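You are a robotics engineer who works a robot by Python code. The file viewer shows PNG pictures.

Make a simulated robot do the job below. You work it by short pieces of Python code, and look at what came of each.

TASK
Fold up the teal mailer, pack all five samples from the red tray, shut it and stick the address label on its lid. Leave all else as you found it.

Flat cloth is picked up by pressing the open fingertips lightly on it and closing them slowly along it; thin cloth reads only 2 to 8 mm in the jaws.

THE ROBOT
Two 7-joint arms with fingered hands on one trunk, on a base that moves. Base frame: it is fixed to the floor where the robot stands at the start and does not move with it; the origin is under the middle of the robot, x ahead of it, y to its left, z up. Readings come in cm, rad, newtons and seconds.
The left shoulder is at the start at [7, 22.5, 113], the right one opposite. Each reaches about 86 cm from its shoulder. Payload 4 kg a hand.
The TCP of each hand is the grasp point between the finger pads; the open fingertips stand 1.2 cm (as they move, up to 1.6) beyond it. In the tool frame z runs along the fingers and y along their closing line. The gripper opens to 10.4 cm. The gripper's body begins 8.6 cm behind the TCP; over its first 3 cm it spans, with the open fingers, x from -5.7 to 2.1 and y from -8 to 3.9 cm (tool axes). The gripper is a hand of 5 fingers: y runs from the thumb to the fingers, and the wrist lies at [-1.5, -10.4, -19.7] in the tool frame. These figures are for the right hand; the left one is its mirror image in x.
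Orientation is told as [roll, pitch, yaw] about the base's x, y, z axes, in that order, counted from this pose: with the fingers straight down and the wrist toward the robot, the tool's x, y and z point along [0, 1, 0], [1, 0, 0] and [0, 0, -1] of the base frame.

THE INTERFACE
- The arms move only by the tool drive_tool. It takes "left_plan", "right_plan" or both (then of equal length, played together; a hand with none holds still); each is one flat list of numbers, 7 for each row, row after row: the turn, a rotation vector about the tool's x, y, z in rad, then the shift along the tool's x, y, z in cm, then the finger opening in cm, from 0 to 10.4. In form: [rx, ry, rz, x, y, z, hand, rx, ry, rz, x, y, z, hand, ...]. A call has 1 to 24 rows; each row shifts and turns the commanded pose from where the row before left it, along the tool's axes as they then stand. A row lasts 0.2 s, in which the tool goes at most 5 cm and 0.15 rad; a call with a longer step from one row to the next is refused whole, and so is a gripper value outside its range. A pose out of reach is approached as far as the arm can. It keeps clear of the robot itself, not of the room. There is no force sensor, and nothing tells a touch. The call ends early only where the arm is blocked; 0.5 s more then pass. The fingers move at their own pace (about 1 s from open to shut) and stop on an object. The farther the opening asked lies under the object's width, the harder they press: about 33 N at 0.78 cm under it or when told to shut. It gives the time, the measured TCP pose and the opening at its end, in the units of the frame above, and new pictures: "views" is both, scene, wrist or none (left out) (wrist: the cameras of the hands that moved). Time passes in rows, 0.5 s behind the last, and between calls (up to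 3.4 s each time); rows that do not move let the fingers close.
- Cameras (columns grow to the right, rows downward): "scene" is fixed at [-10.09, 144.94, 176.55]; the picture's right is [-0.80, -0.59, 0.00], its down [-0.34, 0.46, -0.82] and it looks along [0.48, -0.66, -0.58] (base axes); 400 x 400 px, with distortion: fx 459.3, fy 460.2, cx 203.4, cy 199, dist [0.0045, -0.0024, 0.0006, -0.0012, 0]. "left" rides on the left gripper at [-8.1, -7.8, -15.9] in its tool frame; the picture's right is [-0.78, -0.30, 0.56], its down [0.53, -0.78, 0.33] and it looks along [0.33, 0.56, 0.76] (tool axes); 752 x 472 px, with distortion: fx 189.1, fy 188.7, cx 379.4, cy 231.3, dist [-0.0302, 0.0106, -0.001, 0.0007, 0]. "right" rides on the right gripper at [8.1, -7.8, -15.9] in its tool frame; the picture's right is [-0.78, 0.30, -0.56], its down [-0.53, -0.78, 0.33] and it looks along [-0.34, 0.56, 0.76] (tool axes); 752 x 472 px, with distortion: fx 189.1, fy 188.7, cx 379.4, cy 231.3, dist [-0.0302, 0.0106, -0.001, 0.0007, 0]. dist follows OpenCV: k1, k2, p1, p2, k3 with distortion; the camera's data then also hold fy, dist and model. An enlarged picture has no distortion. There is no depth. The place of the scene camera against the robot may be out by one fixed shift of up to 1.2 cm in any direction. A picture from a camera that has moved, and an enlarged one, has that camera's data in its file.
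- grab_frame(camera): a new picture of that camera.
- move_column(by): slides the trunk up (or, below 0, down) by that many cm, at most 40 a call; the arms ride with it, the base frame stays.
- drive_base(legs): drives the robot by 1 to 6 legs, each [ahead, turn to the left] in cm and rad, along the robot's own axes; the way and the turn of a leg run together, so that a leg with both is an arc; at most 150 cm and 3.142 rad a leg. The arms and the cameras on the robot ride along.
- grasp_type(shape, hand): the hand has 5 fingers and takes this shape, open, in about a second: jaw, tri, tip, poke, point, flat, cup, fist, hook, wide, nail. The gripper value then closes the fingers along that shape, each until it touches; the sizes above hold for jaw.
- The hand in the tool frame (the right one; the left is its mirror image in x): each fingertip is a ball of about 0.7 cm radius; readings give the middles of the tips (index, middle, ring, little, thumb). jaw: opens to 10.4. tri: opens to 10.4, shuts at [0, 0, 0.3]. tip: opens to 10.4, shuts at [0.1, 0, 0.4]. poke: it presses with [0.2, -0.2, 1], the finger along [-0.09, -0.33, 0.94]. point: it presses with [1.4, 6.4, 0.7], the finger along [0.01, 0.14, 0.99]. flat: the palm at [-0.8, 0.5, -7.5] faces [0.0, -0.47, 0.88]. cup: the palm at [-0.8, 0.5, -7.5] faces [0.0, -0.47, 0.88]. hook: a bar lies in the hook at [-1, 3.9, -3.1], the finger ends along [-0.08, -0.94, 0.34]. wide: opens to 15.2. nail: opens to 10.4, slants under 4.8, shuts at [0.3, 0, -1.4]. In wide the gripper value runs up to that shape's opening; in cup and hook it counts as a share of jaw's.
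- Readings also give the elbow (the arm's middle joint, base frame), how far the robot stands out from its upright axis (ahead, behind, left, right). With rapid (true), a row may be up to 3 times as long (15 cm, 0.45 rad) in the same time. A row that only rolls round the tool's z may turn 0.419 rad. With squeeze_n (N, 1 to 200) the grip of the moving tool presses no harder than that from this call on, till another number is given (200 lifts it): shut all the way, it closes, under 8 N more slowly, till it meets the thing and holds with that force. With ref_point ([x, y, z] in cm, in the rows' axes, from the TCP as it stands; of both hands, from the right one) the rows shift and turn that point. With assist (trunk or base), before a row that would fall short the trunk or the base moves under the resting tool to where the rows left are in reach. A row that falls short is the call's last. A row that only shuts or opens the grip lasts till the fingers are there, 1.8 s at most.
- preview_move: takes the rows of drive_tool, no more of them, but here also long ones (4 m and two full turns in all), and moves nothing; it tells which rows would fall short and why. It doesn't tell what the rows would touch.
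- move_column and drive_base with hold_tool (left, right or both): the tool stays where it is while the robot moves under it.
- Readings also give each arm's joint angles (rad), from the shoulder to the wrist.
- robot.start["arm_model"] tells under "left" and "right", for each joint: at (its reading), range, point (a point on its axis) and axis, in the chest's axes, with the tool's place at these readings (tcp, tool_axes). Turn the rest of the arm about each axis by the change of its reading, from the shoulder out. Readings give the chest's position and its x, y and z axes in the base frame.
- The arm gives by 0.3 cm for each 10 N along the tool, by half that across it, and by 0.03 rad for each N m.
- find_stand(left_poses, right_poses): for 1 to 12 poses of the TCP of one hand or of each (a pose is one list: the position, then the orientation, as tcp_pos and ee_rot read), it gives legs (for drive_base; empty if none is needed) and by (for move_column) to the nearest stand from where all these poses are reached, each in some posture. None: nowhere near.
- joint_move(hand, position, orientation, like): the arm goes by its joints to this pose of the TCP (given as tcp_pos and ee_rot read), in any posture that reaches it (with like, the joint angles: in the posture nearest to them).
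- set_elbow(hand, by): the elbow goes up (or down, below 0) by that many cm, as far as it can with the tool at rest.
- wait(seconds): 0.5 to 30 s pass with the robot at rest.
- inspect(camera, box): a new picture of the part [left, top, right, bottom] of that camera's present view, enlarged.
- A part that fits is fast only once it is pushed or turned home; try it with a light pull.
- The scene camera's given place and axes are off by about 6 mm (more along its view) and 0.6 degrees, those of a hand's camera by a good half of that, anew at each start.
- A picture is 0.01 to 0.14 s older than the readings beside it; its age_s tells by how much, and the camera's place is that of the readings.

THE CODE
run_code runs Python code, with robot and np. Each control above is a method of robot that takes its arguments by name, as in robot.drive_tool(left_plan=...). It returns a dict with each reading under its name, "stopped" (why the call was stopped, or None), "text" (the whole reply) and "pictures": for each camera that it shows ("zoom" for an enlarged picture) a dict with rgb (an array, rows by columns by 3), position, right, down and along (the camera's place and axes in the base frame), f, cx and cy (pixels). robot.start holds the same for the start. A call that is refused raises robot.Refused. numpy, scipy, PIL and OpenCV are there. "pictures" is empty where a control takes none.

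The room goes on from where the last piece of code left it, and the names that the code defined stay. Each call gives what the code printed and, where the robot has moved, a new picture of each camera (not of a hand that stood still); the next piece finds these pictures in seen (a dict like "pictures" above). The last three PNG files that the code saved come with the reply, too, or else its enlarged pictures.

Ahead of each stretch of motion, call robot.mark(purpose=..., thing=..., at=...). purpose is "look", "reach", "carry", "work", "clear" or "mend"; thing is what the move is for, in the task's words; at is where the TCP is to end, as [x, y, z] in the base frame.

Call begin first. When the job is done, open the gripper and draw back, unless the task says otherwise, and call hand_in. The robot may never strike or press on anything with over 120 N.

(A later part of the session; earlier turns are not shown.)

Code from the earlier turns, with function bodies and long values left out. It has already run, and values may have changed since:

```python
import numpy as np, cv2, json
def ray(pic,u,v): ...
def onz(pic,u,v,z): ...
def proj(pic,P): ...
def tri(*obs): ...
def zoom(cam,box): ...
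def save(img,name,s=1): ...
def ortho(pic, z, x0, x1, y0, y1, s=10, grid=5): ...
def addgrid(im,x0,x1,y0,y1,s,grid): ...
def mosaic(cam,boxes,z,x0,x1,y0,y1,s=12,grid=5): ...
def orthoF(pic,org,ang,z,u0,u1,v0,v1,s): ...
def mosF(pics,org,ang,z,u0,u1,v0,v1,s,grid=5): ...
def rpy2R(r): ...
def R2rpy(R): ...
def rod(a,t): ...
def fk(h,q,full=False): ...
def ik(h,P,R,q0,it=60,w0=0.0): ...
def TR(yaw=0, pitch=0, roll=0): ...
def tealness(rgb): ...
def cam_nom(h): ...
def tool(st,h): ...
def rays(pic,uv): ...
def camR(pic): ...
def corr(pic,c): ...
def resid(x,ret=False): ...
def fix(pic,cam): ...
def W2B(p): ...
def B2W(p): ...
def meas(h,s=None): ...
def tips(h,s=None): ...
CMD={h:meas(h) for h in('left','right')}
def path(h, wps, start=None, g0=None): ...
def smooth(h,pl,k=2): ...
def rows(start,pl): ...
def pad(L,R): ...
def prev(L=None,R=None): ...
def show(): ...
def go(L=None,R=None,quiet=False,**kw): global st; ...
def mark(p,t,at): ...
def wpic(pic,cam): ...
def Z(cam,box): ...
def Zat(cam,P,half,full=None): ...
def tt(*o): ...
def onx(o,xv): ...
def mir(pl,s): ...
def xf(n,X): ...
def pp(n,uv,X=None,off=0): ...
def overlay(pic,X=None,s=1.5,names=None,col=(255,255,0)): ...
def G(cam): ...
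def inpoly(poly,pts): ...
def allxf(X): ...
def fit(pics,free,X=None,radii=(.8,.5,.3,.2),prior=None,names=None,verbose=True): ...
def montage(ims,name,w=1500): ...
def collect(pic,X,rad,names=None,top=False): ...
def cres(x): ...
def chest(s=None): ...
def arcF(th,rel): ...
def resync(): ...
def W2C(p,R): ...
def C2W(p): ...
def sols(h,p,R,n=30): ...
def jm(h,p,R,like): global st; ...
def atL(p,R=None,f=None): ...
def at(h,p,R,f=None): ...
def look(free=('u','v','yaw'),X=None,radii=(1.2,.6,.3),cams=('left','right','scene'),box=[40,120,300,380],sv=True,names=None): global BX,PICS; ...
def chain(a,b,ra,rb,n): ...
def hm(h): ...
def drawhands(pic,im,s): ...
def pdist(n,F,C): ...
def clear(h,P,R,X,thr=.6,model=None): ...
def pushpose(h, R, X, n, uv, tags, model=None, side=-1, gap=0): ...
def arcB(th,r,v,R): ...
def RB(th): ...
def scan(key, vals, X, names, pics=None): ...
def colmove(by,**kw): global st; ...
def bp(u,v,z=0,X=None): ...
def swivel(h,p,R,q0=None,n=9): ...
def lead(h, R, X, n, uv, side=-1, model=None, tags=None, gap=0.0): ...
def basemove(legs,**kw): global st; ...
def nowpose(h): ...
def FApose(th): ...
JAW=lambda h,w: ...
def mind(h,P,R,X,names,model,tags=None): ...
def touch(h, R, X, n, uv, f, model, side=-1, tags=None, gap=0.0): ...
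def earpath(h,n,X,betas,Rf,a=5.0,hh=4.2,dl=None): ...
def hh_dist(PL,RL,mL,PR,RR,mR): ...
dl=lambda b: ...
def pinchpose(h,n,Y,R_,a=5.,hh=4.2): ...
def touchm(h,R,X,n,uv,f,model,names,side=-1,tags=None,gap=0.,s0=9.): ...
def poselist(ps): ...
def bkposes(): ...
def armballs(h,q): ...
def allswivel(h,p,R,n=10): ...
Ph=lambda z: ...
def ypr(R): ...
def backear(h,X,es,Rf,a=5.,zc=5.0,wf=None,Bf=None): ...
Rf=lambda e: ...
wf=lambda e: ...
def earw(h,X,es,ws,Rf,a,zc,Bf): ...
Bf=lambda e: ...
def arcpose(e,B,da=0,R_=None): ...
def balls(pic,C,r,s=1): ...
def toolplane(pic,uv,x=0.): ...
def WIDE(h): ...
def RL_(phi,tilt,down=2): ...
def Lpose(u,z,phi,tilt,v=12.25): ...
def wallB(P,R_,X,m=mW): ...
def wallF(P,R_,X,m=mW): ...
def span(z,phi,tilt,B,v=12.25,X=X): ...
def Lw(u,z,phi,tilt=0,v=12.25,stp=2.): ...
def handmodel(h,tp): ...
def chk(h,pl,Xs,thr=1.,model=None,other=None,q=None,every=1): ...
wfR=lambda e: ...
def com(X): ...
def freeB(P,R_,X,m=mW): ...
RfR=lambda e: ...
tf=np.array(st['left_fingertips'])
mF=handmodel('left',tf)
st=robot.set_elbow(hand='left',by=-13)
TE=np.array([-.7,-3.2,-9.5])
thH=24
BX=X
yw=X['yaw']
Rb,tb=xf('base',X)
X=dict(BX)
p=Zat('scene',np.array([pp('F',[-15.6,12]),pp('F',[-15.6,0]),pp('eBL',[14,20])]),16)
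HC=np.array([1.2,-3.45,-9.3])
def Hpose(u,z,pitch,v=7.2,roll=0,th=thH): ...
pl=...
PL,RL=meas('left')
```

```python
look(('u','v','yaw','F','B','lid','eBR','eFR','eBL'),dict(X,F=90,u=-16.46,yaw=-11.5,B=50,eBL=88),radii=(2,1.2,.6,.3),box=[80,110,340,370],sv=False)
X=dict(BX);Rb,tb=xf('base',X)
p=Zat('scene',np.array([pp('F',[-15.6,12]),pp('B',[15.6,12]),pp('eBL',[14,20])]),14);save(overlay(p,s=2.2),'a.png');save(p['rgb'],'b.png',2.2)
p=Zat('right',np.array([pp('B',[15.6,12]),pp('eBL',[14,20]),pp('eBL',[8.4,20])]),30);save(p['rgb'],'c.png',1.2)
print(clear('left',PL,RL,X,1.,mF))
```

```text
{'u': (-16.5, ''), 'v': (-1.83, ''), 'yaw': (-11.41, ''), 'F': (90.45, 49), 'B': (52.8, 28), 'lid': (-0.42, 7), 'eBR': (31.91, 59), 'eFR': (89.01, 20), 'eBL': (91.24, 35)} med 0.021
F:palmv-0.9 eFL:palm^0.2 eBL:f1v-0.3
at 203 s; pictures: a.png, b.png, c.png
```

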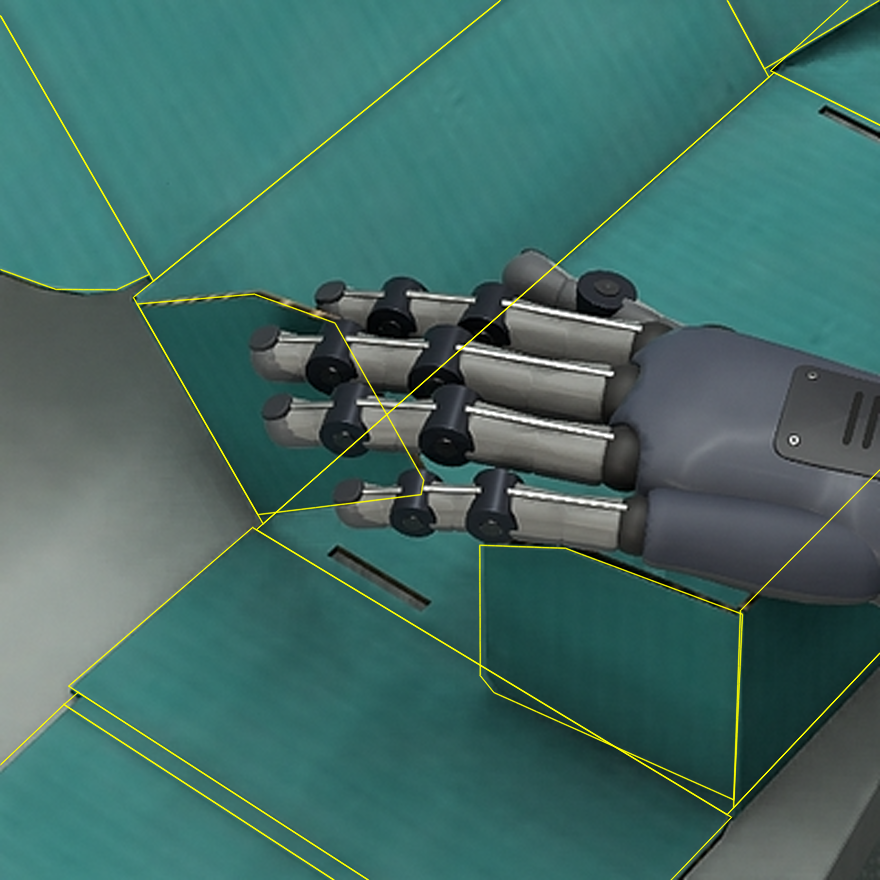

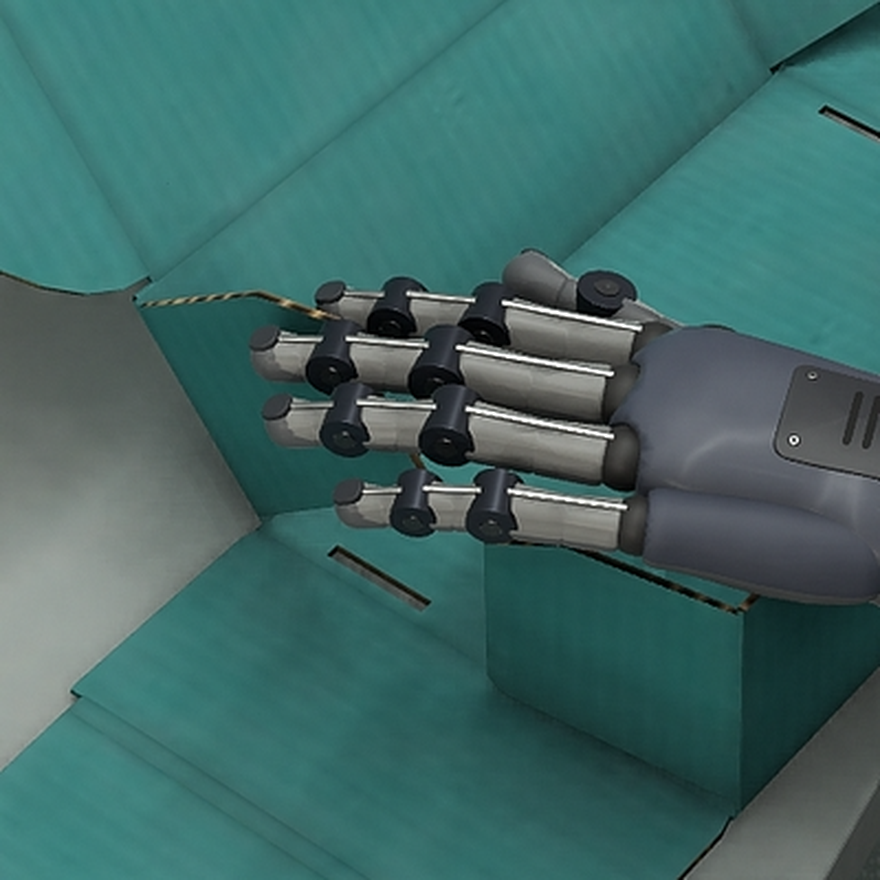

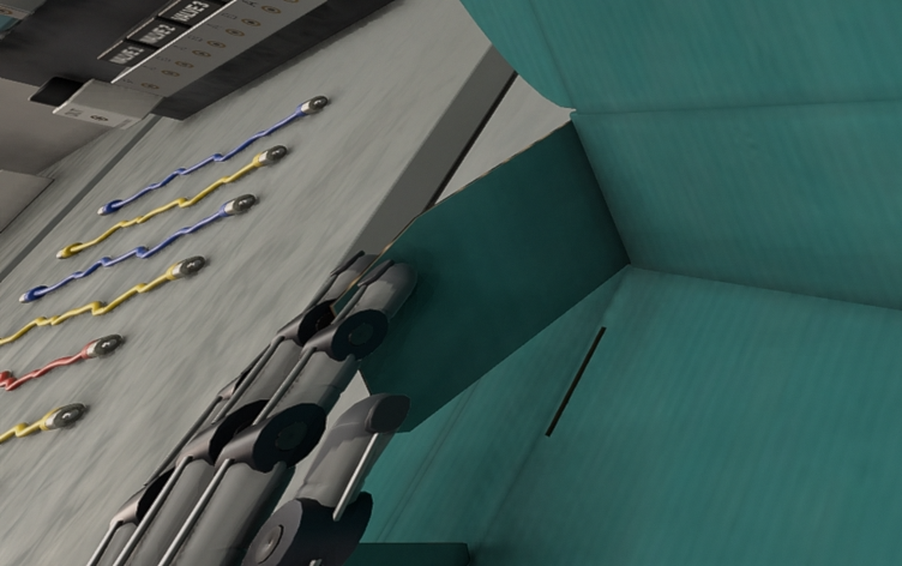

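```python
yw=X['yaw'];eU,eV=Rb[:,0],Rb[:,1]
Cw=pp('F',[-15.6,7.]);HC=(Cw-PL)@RL;print(HC.round(2))
def Hrot(dp,dz,du=0,dv=0):
    Pc,Rc=CMD['left'];c=Pc+Rc@HC;R_=rod(-Rc[:,0],np.radians(dp))@Rc
    return c+[0,0,dz]+eU*du+eV*dv-R_@HC,R_
P,R_=Hrot(6.5,-.9);print(ypr(CMD['left'][1]),ypr(R_))
pl=path('left',[(P,R_,0,.8,3)])
if ypr(R_)[1]>ypr(CMD['left'][1])[1]+5:
    mark('work','front wall of the mailer, held down',P);go(pl);print(st['left_fingertips'])
    look(('u','v','yaw','F','B','lid','eBR','eFR','eBL'),dict(X,eBL=86),radii=(1.2,.6,.3),box=[80,110,340,370])
    PL,RL=meas('left');print(((PL+RL@HC-tb)@Rb).round(2),((tips('left')-tb)@Rb).round(1).tolist(),clear('left',PL,RL,BX,1.,mF))
```

```text
[  1.09  -3.1  -10.03]
[12.7 35.5  0. ] [12.7 42.   0. ]
left tcp [-14.23   7.6    1.89] err [-0.42  0.05  1.27] [ 0.003  0.048 -0.011] w 0.0 elbow [-52.  30.  13.] q [-0.09  0.39 -0.9   1.91 -1.15 -1.21  1.49]
right tcp [ -3.04 -23.15   6.36] err [-0.31 -0.09  0.07] [-0.001 -0.002 -0.   ] w 9.57 elbow [-46. -50.  23.] q [ 0.28  0.85 -0.8   1.62 -0.35 -0.03  2.51]
[[-1.18, 9.6, -2.36], [1.12, 10.58, -1.95], [3.15, 9.65, -2.39], [5.51, 7.64, -3.6], [-4.18, 5.71, -4.7]]
{'u': (-16.47, ''), 'v': (-1.84, ''), 'yaw': (-11.4, ''), 'F': (90.13, 53), 'B': (52.86, 32), 'lid': (-0.51, 9), 'eBR': (31.76, 62), 'eFR': (88.58, 20), 'eBL': (85.64, 44)} med 0.022
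[-8.09  7.14  7.5 ] [[6.3, 10.9, 9.6], [6.3, 13.4, 9.9], [4.6, 14.9, 9.7], [1.5, 16.1, 9.4], [3.4, 6.3, 8.9]] F:palm^-0.9 eFL:palm^0.4 eBL:f1v-0.2
at 204 s; pictures: scene, left, a.png, b.png, c.png
```

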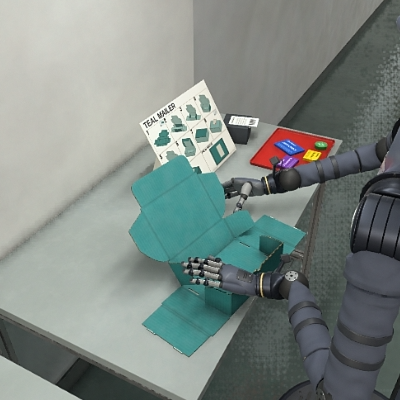

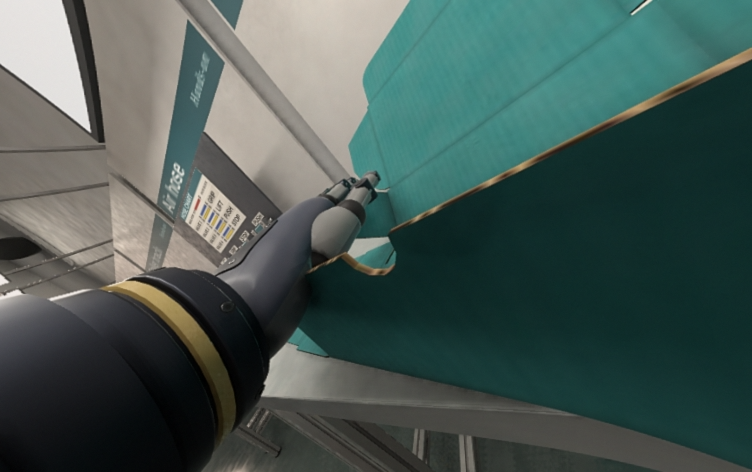

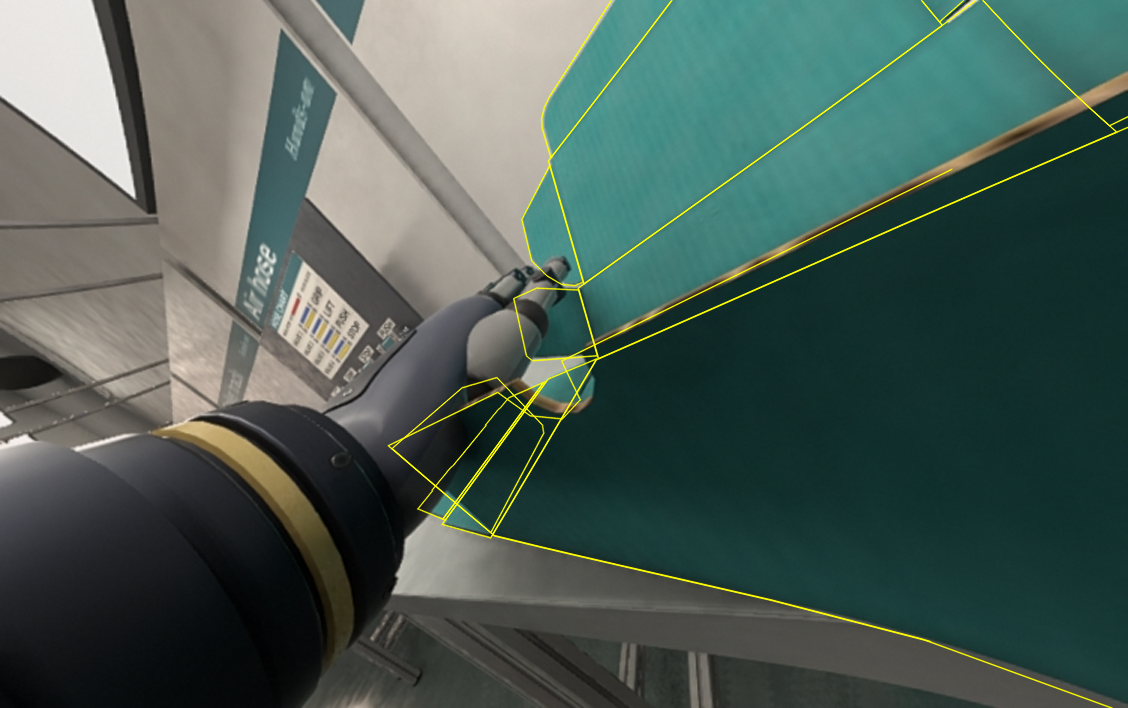

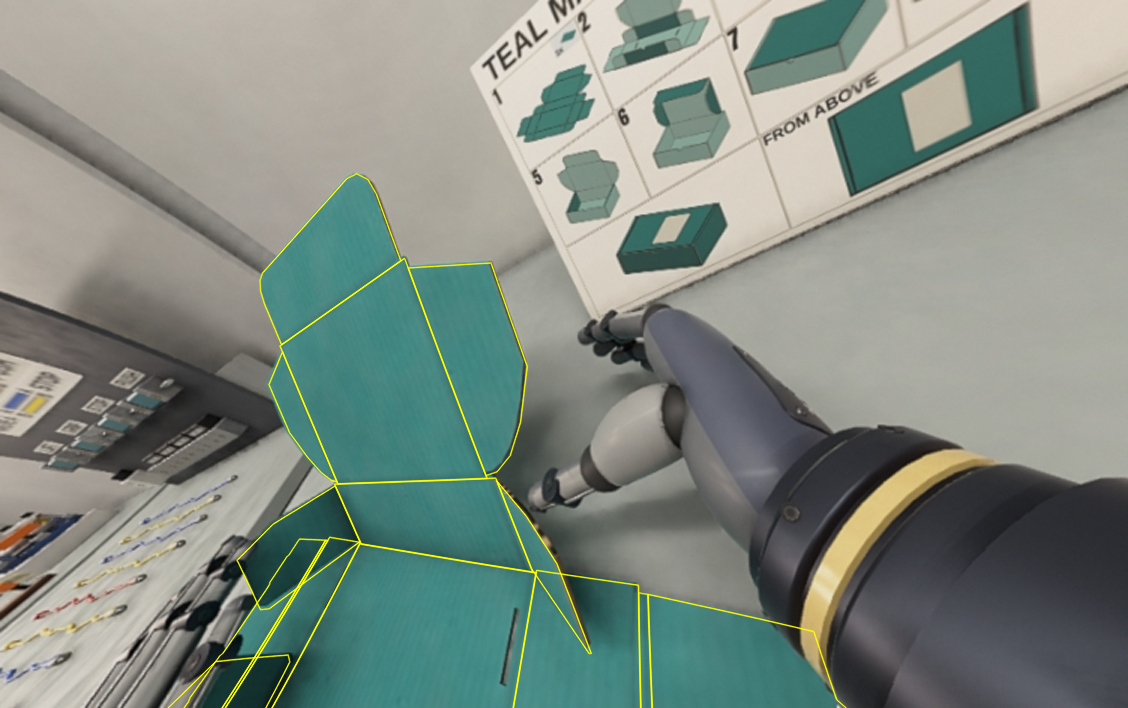

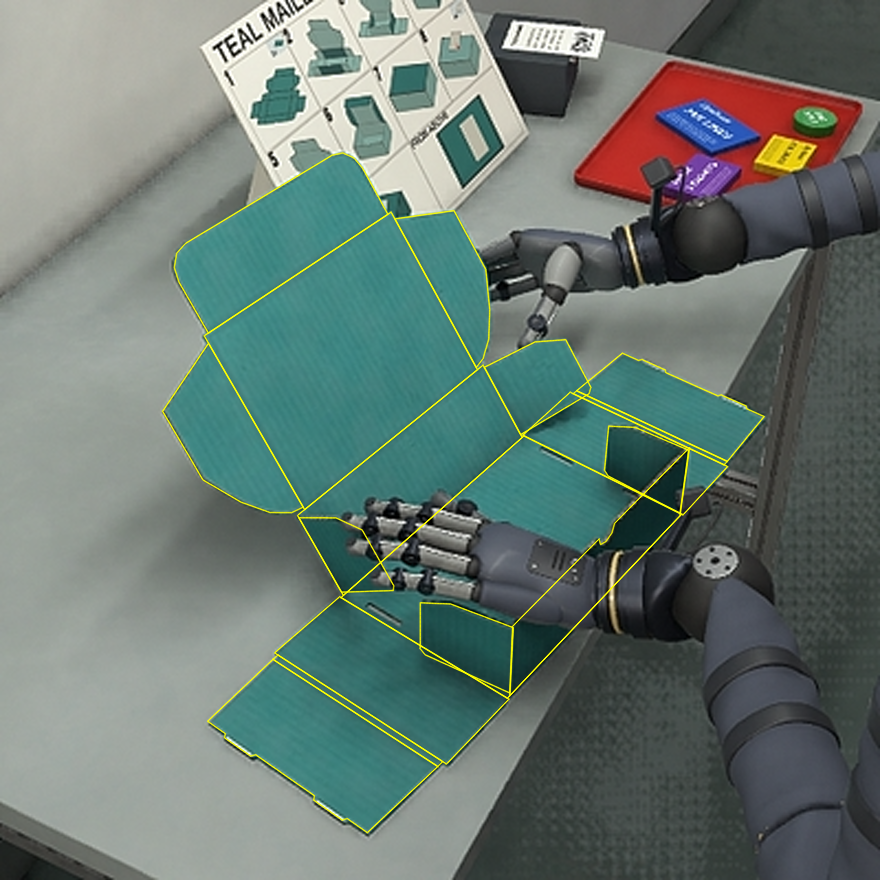

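```python
X=dict(BX);yw=X['yaw']
RfR=lambda e:TR(yw-np.interp(e,[0,90,155],[6,6,6]),0,np.interp(e,[0,60,130],[68,70,78]))
BfR=lambda e:np.interp(e,[30,60,90,125,153],[54,64,66,66,72])
wfR=lambda e:np.interp(e,[0,80,100,118,135],[4,1.5,.9,.4,0])
ER=earw('right',X,[32,48,64,80,96],[10.4,10.4,9.6,8.6,7.6],RfR,4.9,5.4,BfR)+backear('right',X,[112,126,140,152],RfR,a=4.8,zc=5.4,wf=wfR,Bf=BfR)
for P,R_,Y,w in ER: print(Y['eBR'],P.round(1),round(w,1),clear('right',P,R_,Y,.9,JAW('right',w)))
PR,RR=meas('right');print(PR,clear('right',PR,RR,X,3,hm('right')))
pl=path('right',[(P,R_,w,1.5) for P,R_,Y,w in ER[:5]]);r=prev(None,pl)
```

```text
32 [ -5.  -22.3   5.2] 10.4 eBR:thv0.0
48 [ -6.6 -21.3   5.3] 10.4 eBR:thv0.0
64 [ -8.2 -20.    5.5] 9.6 eBR:thv0.0
80 [ -9.2 -18.5   5.6] 8.6 eBR:thv0.0
96 [ -9.7 -17.    5.7] 7.6 eBR:thv0.0
112 [-10.2 -15.4   5.8] 5.7 B:f0v0.6 lid:f0v0.6 eBR:thv0.0 wR:f0v0.7
126 [ -9.9 -14.2   5.9] 4.9 B:f0v0.2 lid:f0v0.3 eBR:thv0.0 wR:f0v0.5
140 [ -9.8 -13.1   5.9] 3.9 B:f0v0.0 lid:f0v0.2 eBR:thv0.0 wR:f0v0.3
152 [ -9.5 -12.4   5.9] 3.0 B:f0v-0.0 lid:f0v0.3 eBR:thv0.0 wR:f0v0.1
[ -3.044 -23.153   6.36 ] eBR:thv0.8 wR:th^2.6 table:f3 2.1
n 10 k 1 every row is in reach
right fingertips at the last pose, as now bent (base frame): [[53.1, 52.7, 92.1], [53.1, 52.3, 90.5], [53.1, 51.4, 88.9], [52.5, 49.3, 88.0], [41.5, 54.1, 91.5]]
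at 206 s; pictures: scene
```

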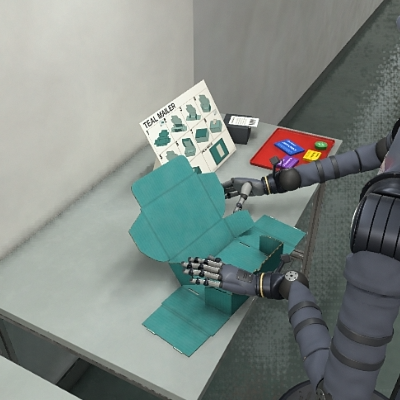

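```python
off=np.array([.3,.08,0])
pl=path('right',[(P+off,R_,w,1.3) for P,R_,Y,w in ER[:4]])
mark('work','right back ear of the mailer',pl[-1][0]);go(None,pl);print(st['right_fingertips'])
look(('u','v','yaw','F','B','lid','eBR'),dict(X,eBR=78,B=64),radii=(2,1.2,.6,.3),box=[80,110,340,370])
```

```text
left tcp [-14.21   7.59   1.91] err [-0.4   0.04  1.29] [ 0.002  0.048 -0.013] w 0.0 elbow [-52.  30.  13.] q [-0.09  0.39 -0.9   1.91 -1.16 -1.21  1.49]
right tcp [ -9.14 -18.57   5.78] err [-0.28 -0.15  0.19] [-0.    -0.005  0.002] w 6.97 elbow [-50. -48.  20.] q [ 0.06  0.78 -0.66  1.72 -0.38  0.05  2.4 ]
[[0.62, 3.87, 0.55], [-1.02, 4.09, 0.36], [-2.84, 4.57, 0.04], [-4.19, 4.55, -1.51], [-0.11, -3.6, 0.45]]
{'u': (-16.45, ''), 'v': (-1.79, ''), 'yaw': (-11.43, ''), 'F': (91.36, 61), 'B': (70.32, 58), 'lid': (-0.15, 4), 'eBR': (80.4, 47)} med 0.053
at 208 s; pictures: scene, right, a.png, b.png, c.png
```

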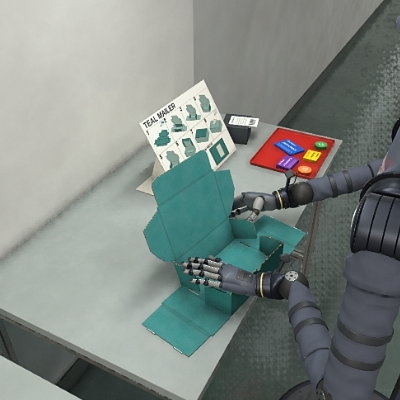

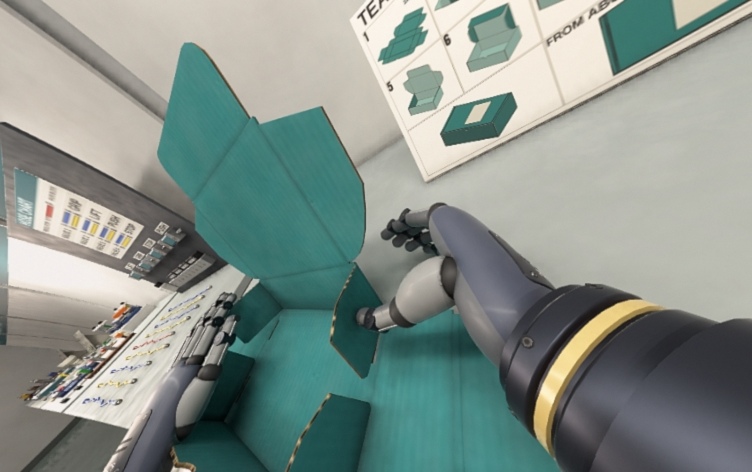

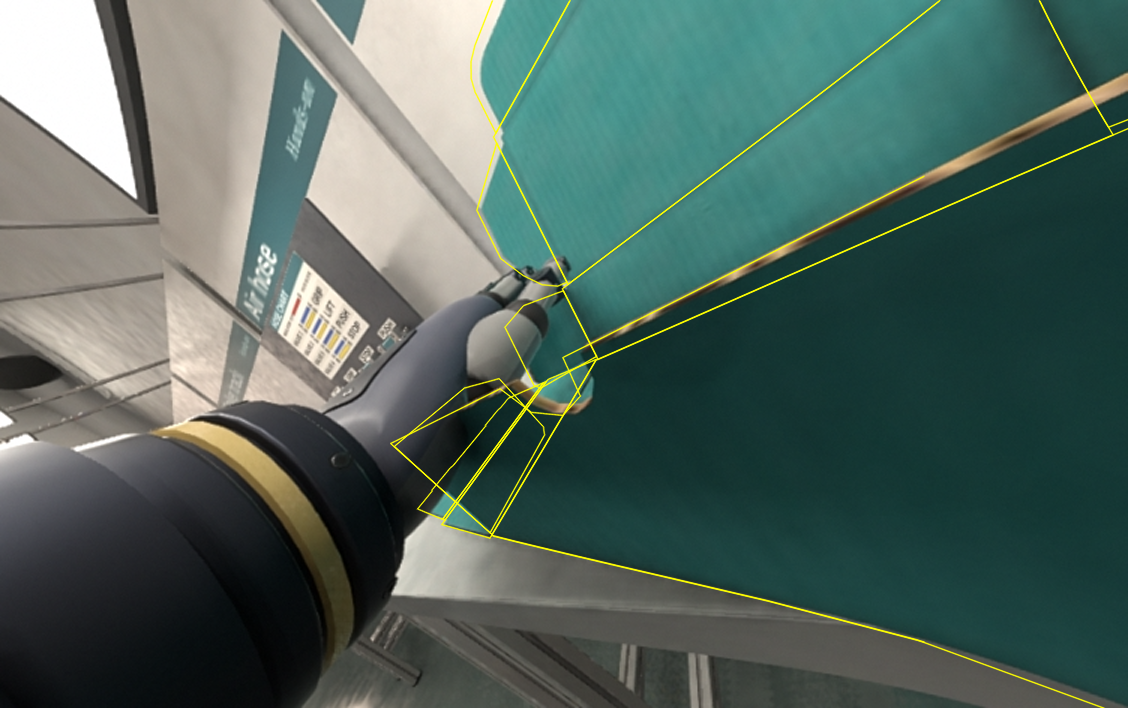

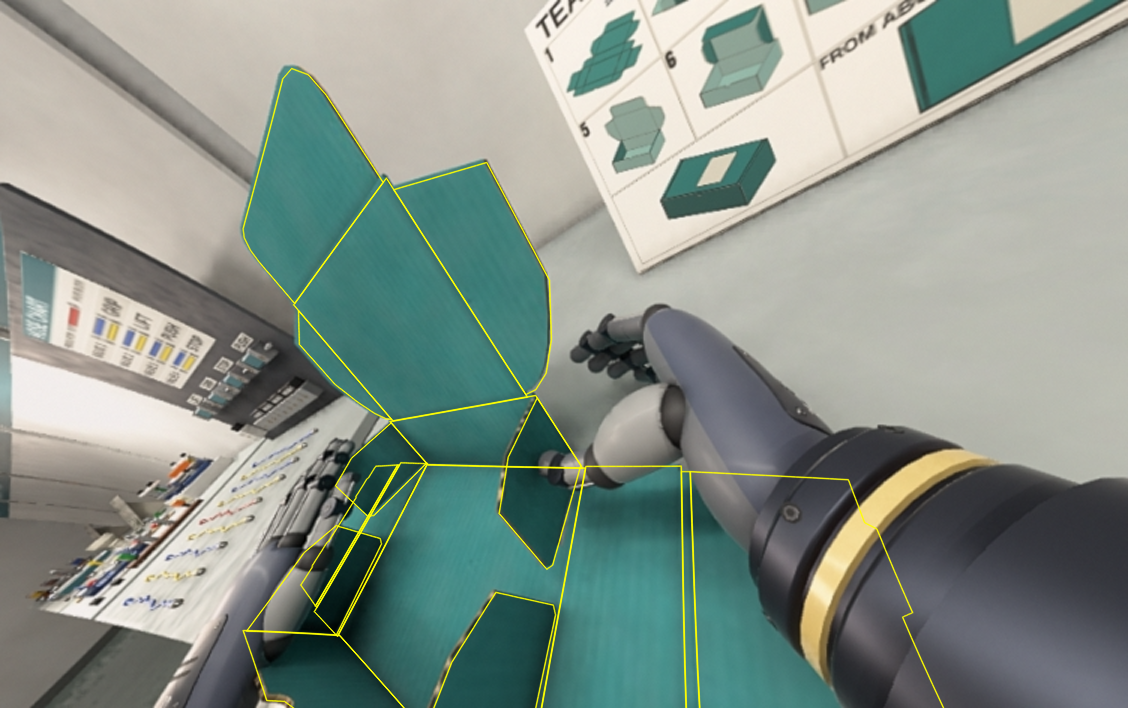

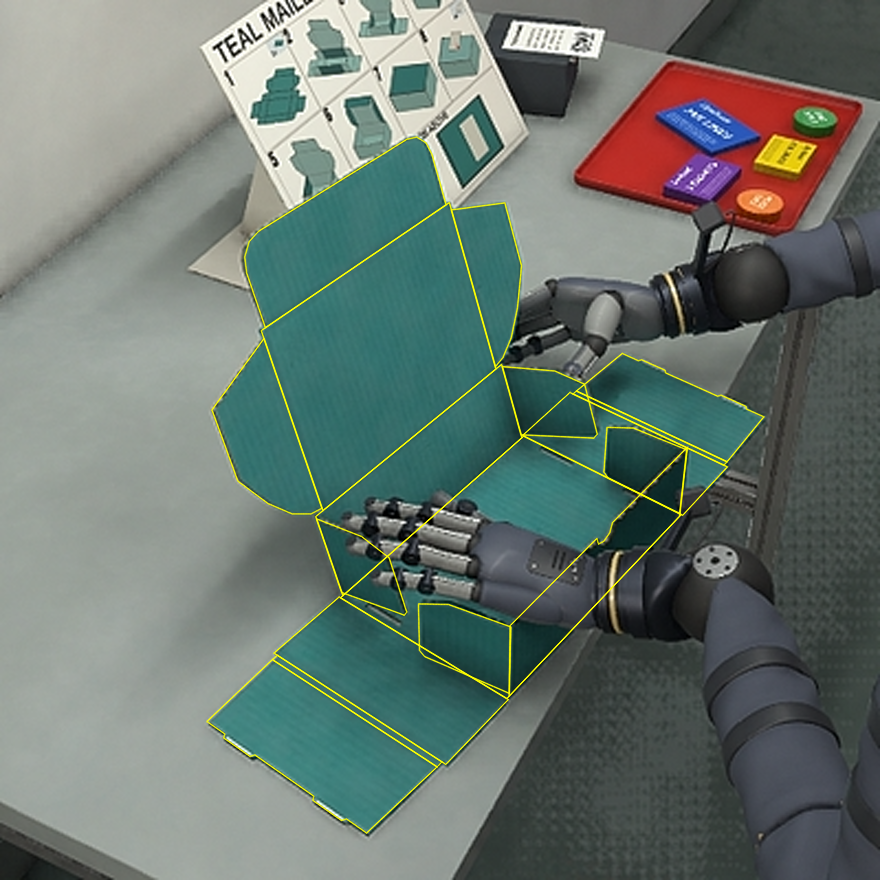

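```python
X=dict(BX);Rb,tb=xf('base',X);eU,eV=Rb[:,0],Rb[:,1]
R1=TR(yw-7,0,79)
wps=[(ER[4][0]+off-eU*.3,ER[4][1],7.4,1.3),(ER[5][0]+off,ER[5][1],6.,1.3),(bp(8.9,-10.7,5.8,X)+off,R1,6.,1.1),(bp(10.,-9.4,5.7,X)+off,R1,6.,1.)]
pl=path('right',wps);print(clear('right',pl[-1][0]-off,R1,dict(X,eBR=160,B=70),.8,JAW('right',2.2)))
mark('work','right back ear of the mailer',pl[-1][0]);go(None,pl);print(st['right_fingertips'])
look(('u','v','yaw','F','B','lid','eBR'),dict(X,eBR=152,B=68),radii=(2,1.2,.6,.3),box=[80,110,340,370])
p=Zat('right',np.array([pp('eBR',[15.4,-12.3]),pp('eBR',[8.4,-20]),pp('eBR',[14,-20])]),50);save(overlay(p,s=1.3),'a.png')
```

```text
B:f0v0.5 lid:f0v0.7 eBR:thv-0.4
left tcp [-14.05   7.49   1.78] err [-0.23 -0.06  1.16] [ 0.009  0.052 -0.001] w 0.0 elbow [-52.  30.  13.] q [-0.08  0.38 -0.9   1.91 -1.15 -1.21  1.48]
right tcp [ -8.56 -13.07   5.82] err [-0.35 -0.17  0.12] [-0.001 -0.001  0.002] w 5.81 elbow [-51. -43.  16.] q [ 0.03  0.58 -0.61  1.68 -0.39  0.07  2.33]
[[0.51, 3.69, 0.33], [-1.06, 3.69, 0.46], [-2.92, 4.1, -0.03], [-4.26, 3.92, -1.07], [0.02, -3.82, 0.26]]
{'u': (-15.32, ''), 'v': (-1.21, ''), 'yaw': (-6.35, ''), 'F': (91.82, 41), 'B': (53.53, 30), 'lid': (26.85, 1), 'eBR': (130.53, 19)} med 0.083
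at 211 s; pictures: scene, right, b.png, c.png, a.png
```

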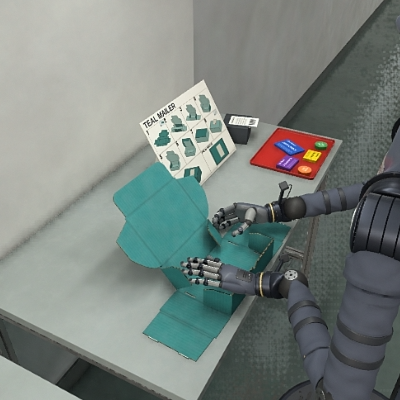

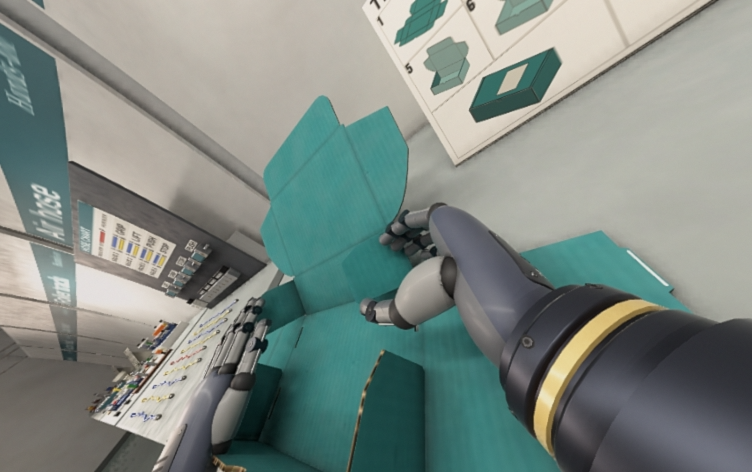

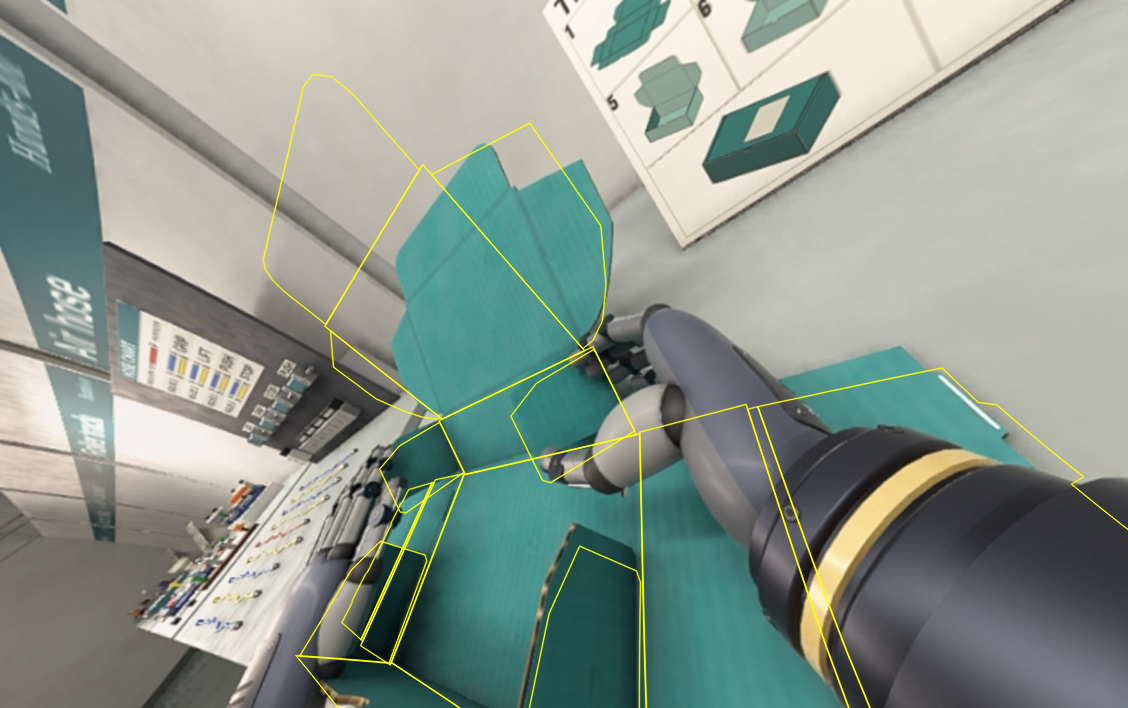

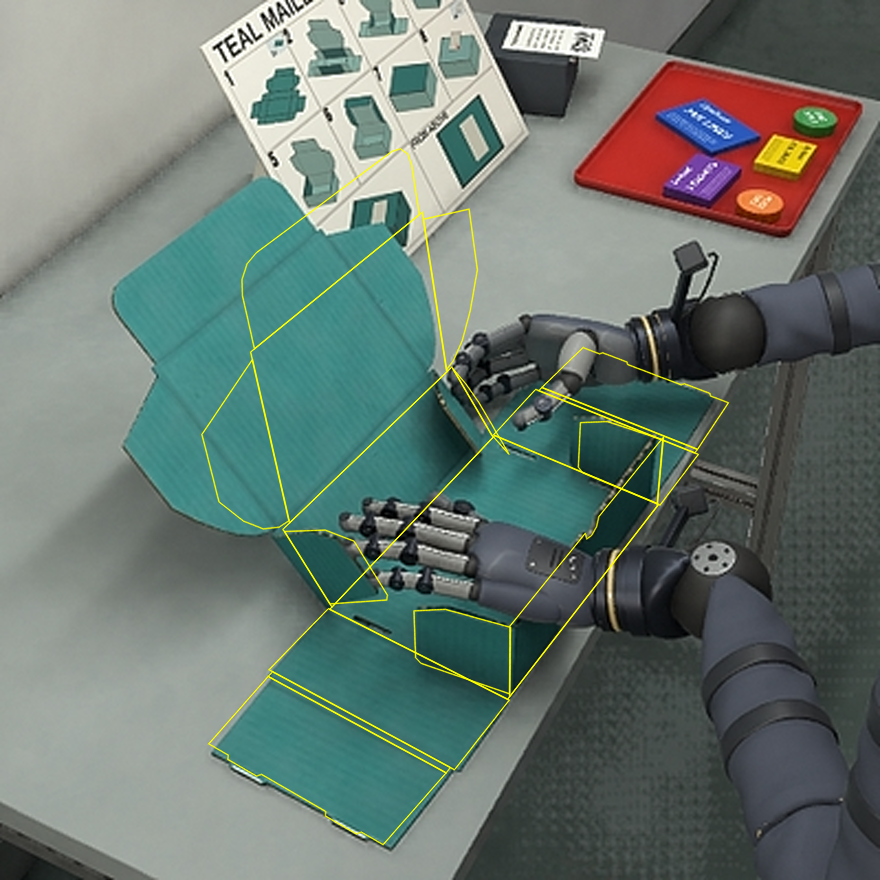

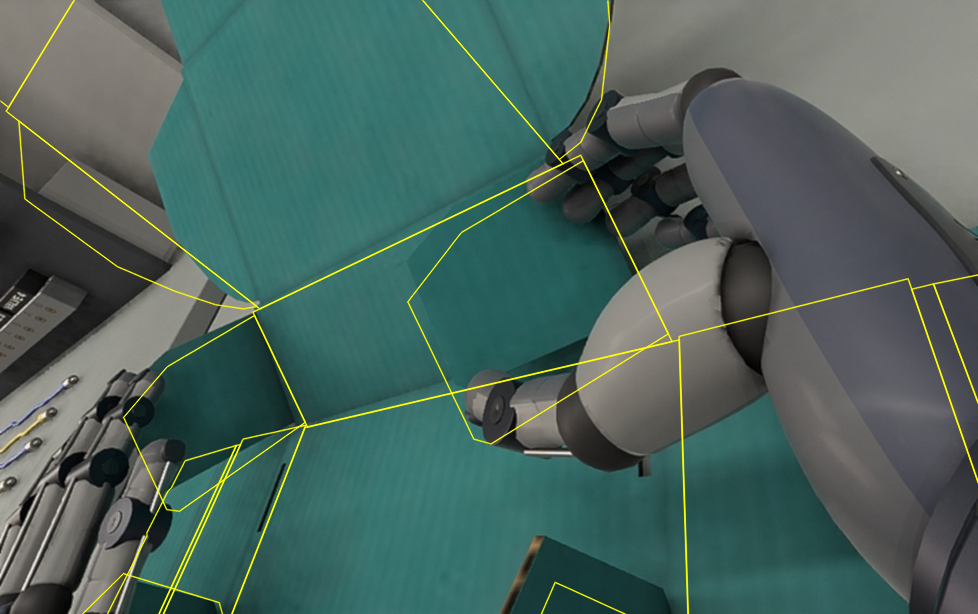

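```python
look(('u','v','yaw','F','B','lid','eBR','eBL','eFR'),dict(X,u=-15.2,v=-1.1,yaw=-5,eBR=142,B=50,lid=0,F=91),radii=(2,1.2,.6,.3),box=[60,120,320,380])
X=dict(BX);Rb,tb=xf('base',X);PL,RL=meas('left');PR,RR=meas('right')
print(((tips('right')-tb)@Rb).round(1).tolist(),clear('right',PR,RR,X,1.,hm('right')))
print(((PL+RL@HC-tb)@Rb).round(2),((tips('left')-tb)@Rb).round(1).tolist(),clear('left',PL,RL,X,1.,mF))
```

```text
{'u': (-14.78, ''), 'v': (-0.96, ''), 'yaw': (-4.21, ''), 'F': (88.83, 54), 'B': (49.35, 48), 'lid': (-3.21, 6), 'eBR': (145.62, 49), 'eBL': (89.42, 30), 'eFR': (88.1, 33)} med 0.072
[[10.8, -12.1, 6.1], [10.7, -12.3, 4.5], [10.9, -13.2, 2.8], [10.4, -14.4, 1.7], [3.5, -10.4, 5.6]] B:f2v-0.0 eBR:f1v-0.0
[-8.54  6.88  7.42] [[6.2, 8.9, 9.5], [6.5, 11.4, 9.8], [5.0, 13.1, 9.6], [2.1, 14.7, 9.3], [2.7, 5.0, 8.8]] F:th^-1.1 eFL:palm^0.6 eBL:f2v0.3
at 211 s; pictures: a.png, b.png, c.png
```

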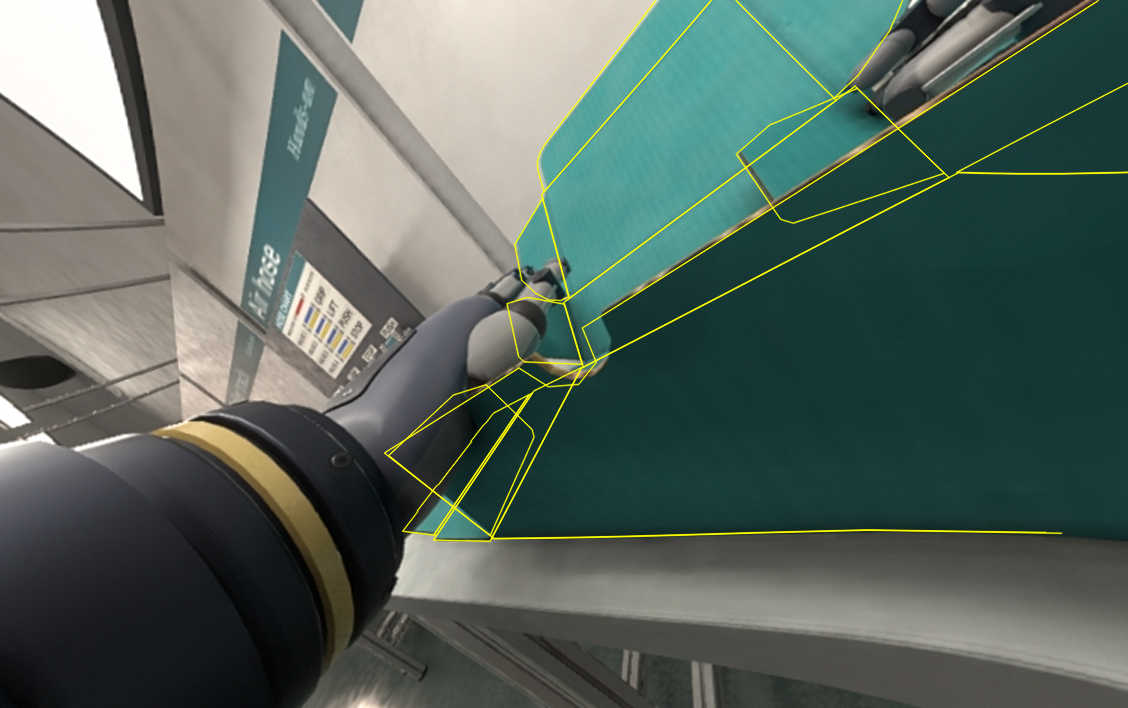

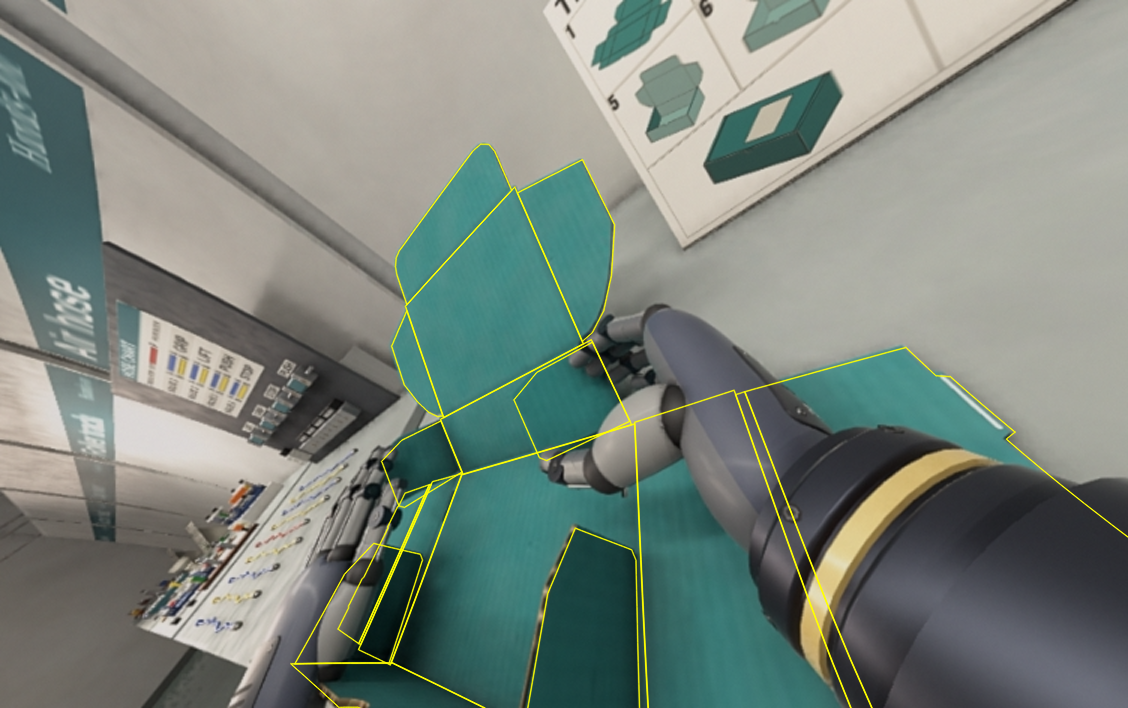

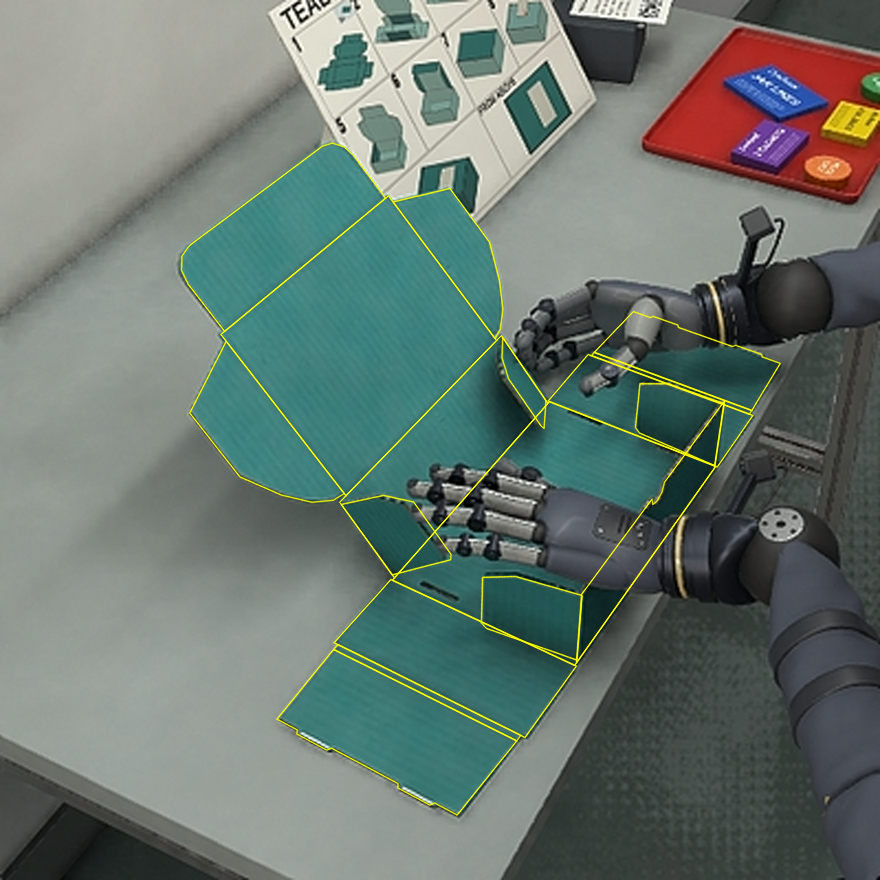

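```python
yw=X['yaw'];eU,eV=Rb[:,0],Rb[:,1];Pc,Rc=CMD['right']
RfR=lambda e:TR(yw-np.interp(e,[90,125],[10,2]),0,np.interp(e,[90,125],[78,80]))
XB=dict(X,lid=0)
E2=earw('right',XB,[92,105,118,130],[10.4]*4,RfR,5.2,5.3,lambda e:54.)
for P,R_,Y,w in E2: print(Y['eBR'],P.round(1),clear('right',P,R_,Y,1.5,JAW('right',w)),((np.array([[.62,5.9,.36],[0,-5.97,.25]])@R_.T+P-tb)@Rb).round(1).tolist())
wps=[(Pc-eU*.6-eV*3.3,None,6.,1.2),(E2[0][0]+off,E2[0][1],10.4,1.5,3),(None,None,10.4,1,1)]+[(P+off,R_,10.4,1.2) for P,R_,Y,w in E2[1:]]
pl=path('right',wps)
for P,R_,w in pl: print(P.round(1),round(w,1),clear('right',P-off,R_,dict(XB,B=54,eBR=170),.8,JAW('right',w)))
r=prev(None,pl)
```

```text
92 [ -4.5 -16.1   5.6] eBR:thv0.0 table:f3 1.0 [[17.2, -14.9, 5.9], [5.5, -13.1, 5.3]]
105 [ -4.3 -14.6   5.7] eBR:thv0.0 wR:f0v1.3 table:f3 1.1 [[17.3, -13.0, 6.0], [5.5, -11.9, 5.5]]
118 [ -3.8 -13.1   5.8] eBR:thv0.0 wR:f0v0.8 table:f3 1.2 [[17.8, -11.2, 6.2], [5.9, -10.7, 5.6]]
130 [ -3.1 -12.    5.9] eBR:thv0.0 wR:f0v0.5 table:f3 1.2 [[18.4, -9.9, 6.3], [6.5, -9.7, 5.7]]
[ -8.5 -14.    5.7] 6.0 B:f1^0.3 eBR:f1v0.3
[ -8.8 -15.1   5.7] 6.0 
[ -9.1 -16.2   5.7] 6.0 
[ -7.8 -16.1   5.7] 7.1 
[ -6.6 -16.1   5.6] 8.2 wR:f0v0.8
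[ -5.4 -16.1   5.6] 9.3 
[ -4.2 -16.    5.6] 10.4 
[ -4.2 -16.    5.6] 10.4 
[ -4.1 -15.3   5.6] 10.4 
[ -4.  -14.5   5.7] 10.4 
[ -3.8 -13.8   5.8] 10.4 
[ -3.5 -13.    5.8] 10.4 wR:f0v0.8
[ -3.1 -12.5   5.9] 10.4 wR:f0v0.7
[ -2.8 -11.9   5.9] 10.4 wR:f0v0.5
n 14 k 1 every row is in reach
right fingertips at the last pose, as now bent (base frame): [[57.0, 59.9, 92.4], [57.1, 59.6, 90.8], [57.5, 58.9, 89.0], [57.4, 57.5, 87.9], [49.5, 59.3, 91.8]]
at 211 s; pictures: scene
```

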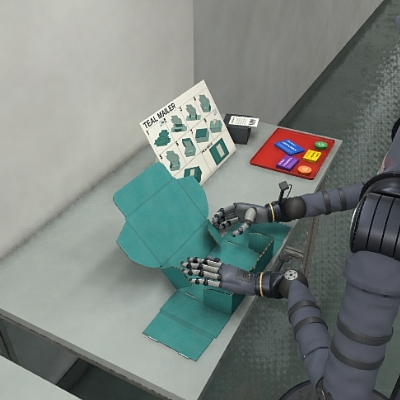

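```python
mark('mend','right back ear: fingers out from the wrong side and behind the wall',pl[-1][0]);go(None,pl);print(st['right_fingertips'])
look(('u','v','yaw','F','B','lid','eBR','eBL'),dict(X,eBR=125,B=52,lid=0),radii=(2,1.2,.6,.3),box=[60,120,320,380])
X=dict(BX);Rb,tb=xf('base',X);PR,RR=meas('right');print(((tips('right')-tb)@Rb).round(1).tolist(),clear('right',PR,RR,X,1.,hm('right')))
```

```text
left tcp [-14.09   7.45   1.79] err [-0.28 -0.1   1.17] [ 0.012  0.053 -0.001] w 0.0 elbow [-52.  30.  13.] q [-0.09  0.38 -0.9   1.91 -1.16 -1.22  1.48]
right tcp [ -2.85 -12.23   6.15] err [-0.06 -0.35  0.25] [ 0.001 -0.006 -0.008] w 9.3 elbow [-42. -43.  18.] q [ 0.36  0.58 -0.81  1.37 -0.47  0.34  2.55]
[[0.63, 5.94, 0.17], [-1.16, 6.15, 0.29], [-2.77, 5.99, 0.13], [-4.21, 5.72, -1.99], [0.17, -5.94, 0.07]]
{'u': (-14.14, ''), 'v': (-0.61, ''), 'yaw': (-0.8, ''), 'F': (86.48, 61), 'B': (40.77, 45), 'lid': (17.3, ''), 'eBR': (114.55, 39), 'eBL': (100.52, 24)} med 0.058
[[17.4, -11.8, 6.6], [17.6, -12.0, 4.8], [17.4, -12.4, 3.2], [16.9, -14.7, 2.2], [5.6, -10.8, 6.1]] eBR:thv0.2 wR:f0v-0.4
at 214 s; pictures: scene, right, a.png, b.png, c.png
```

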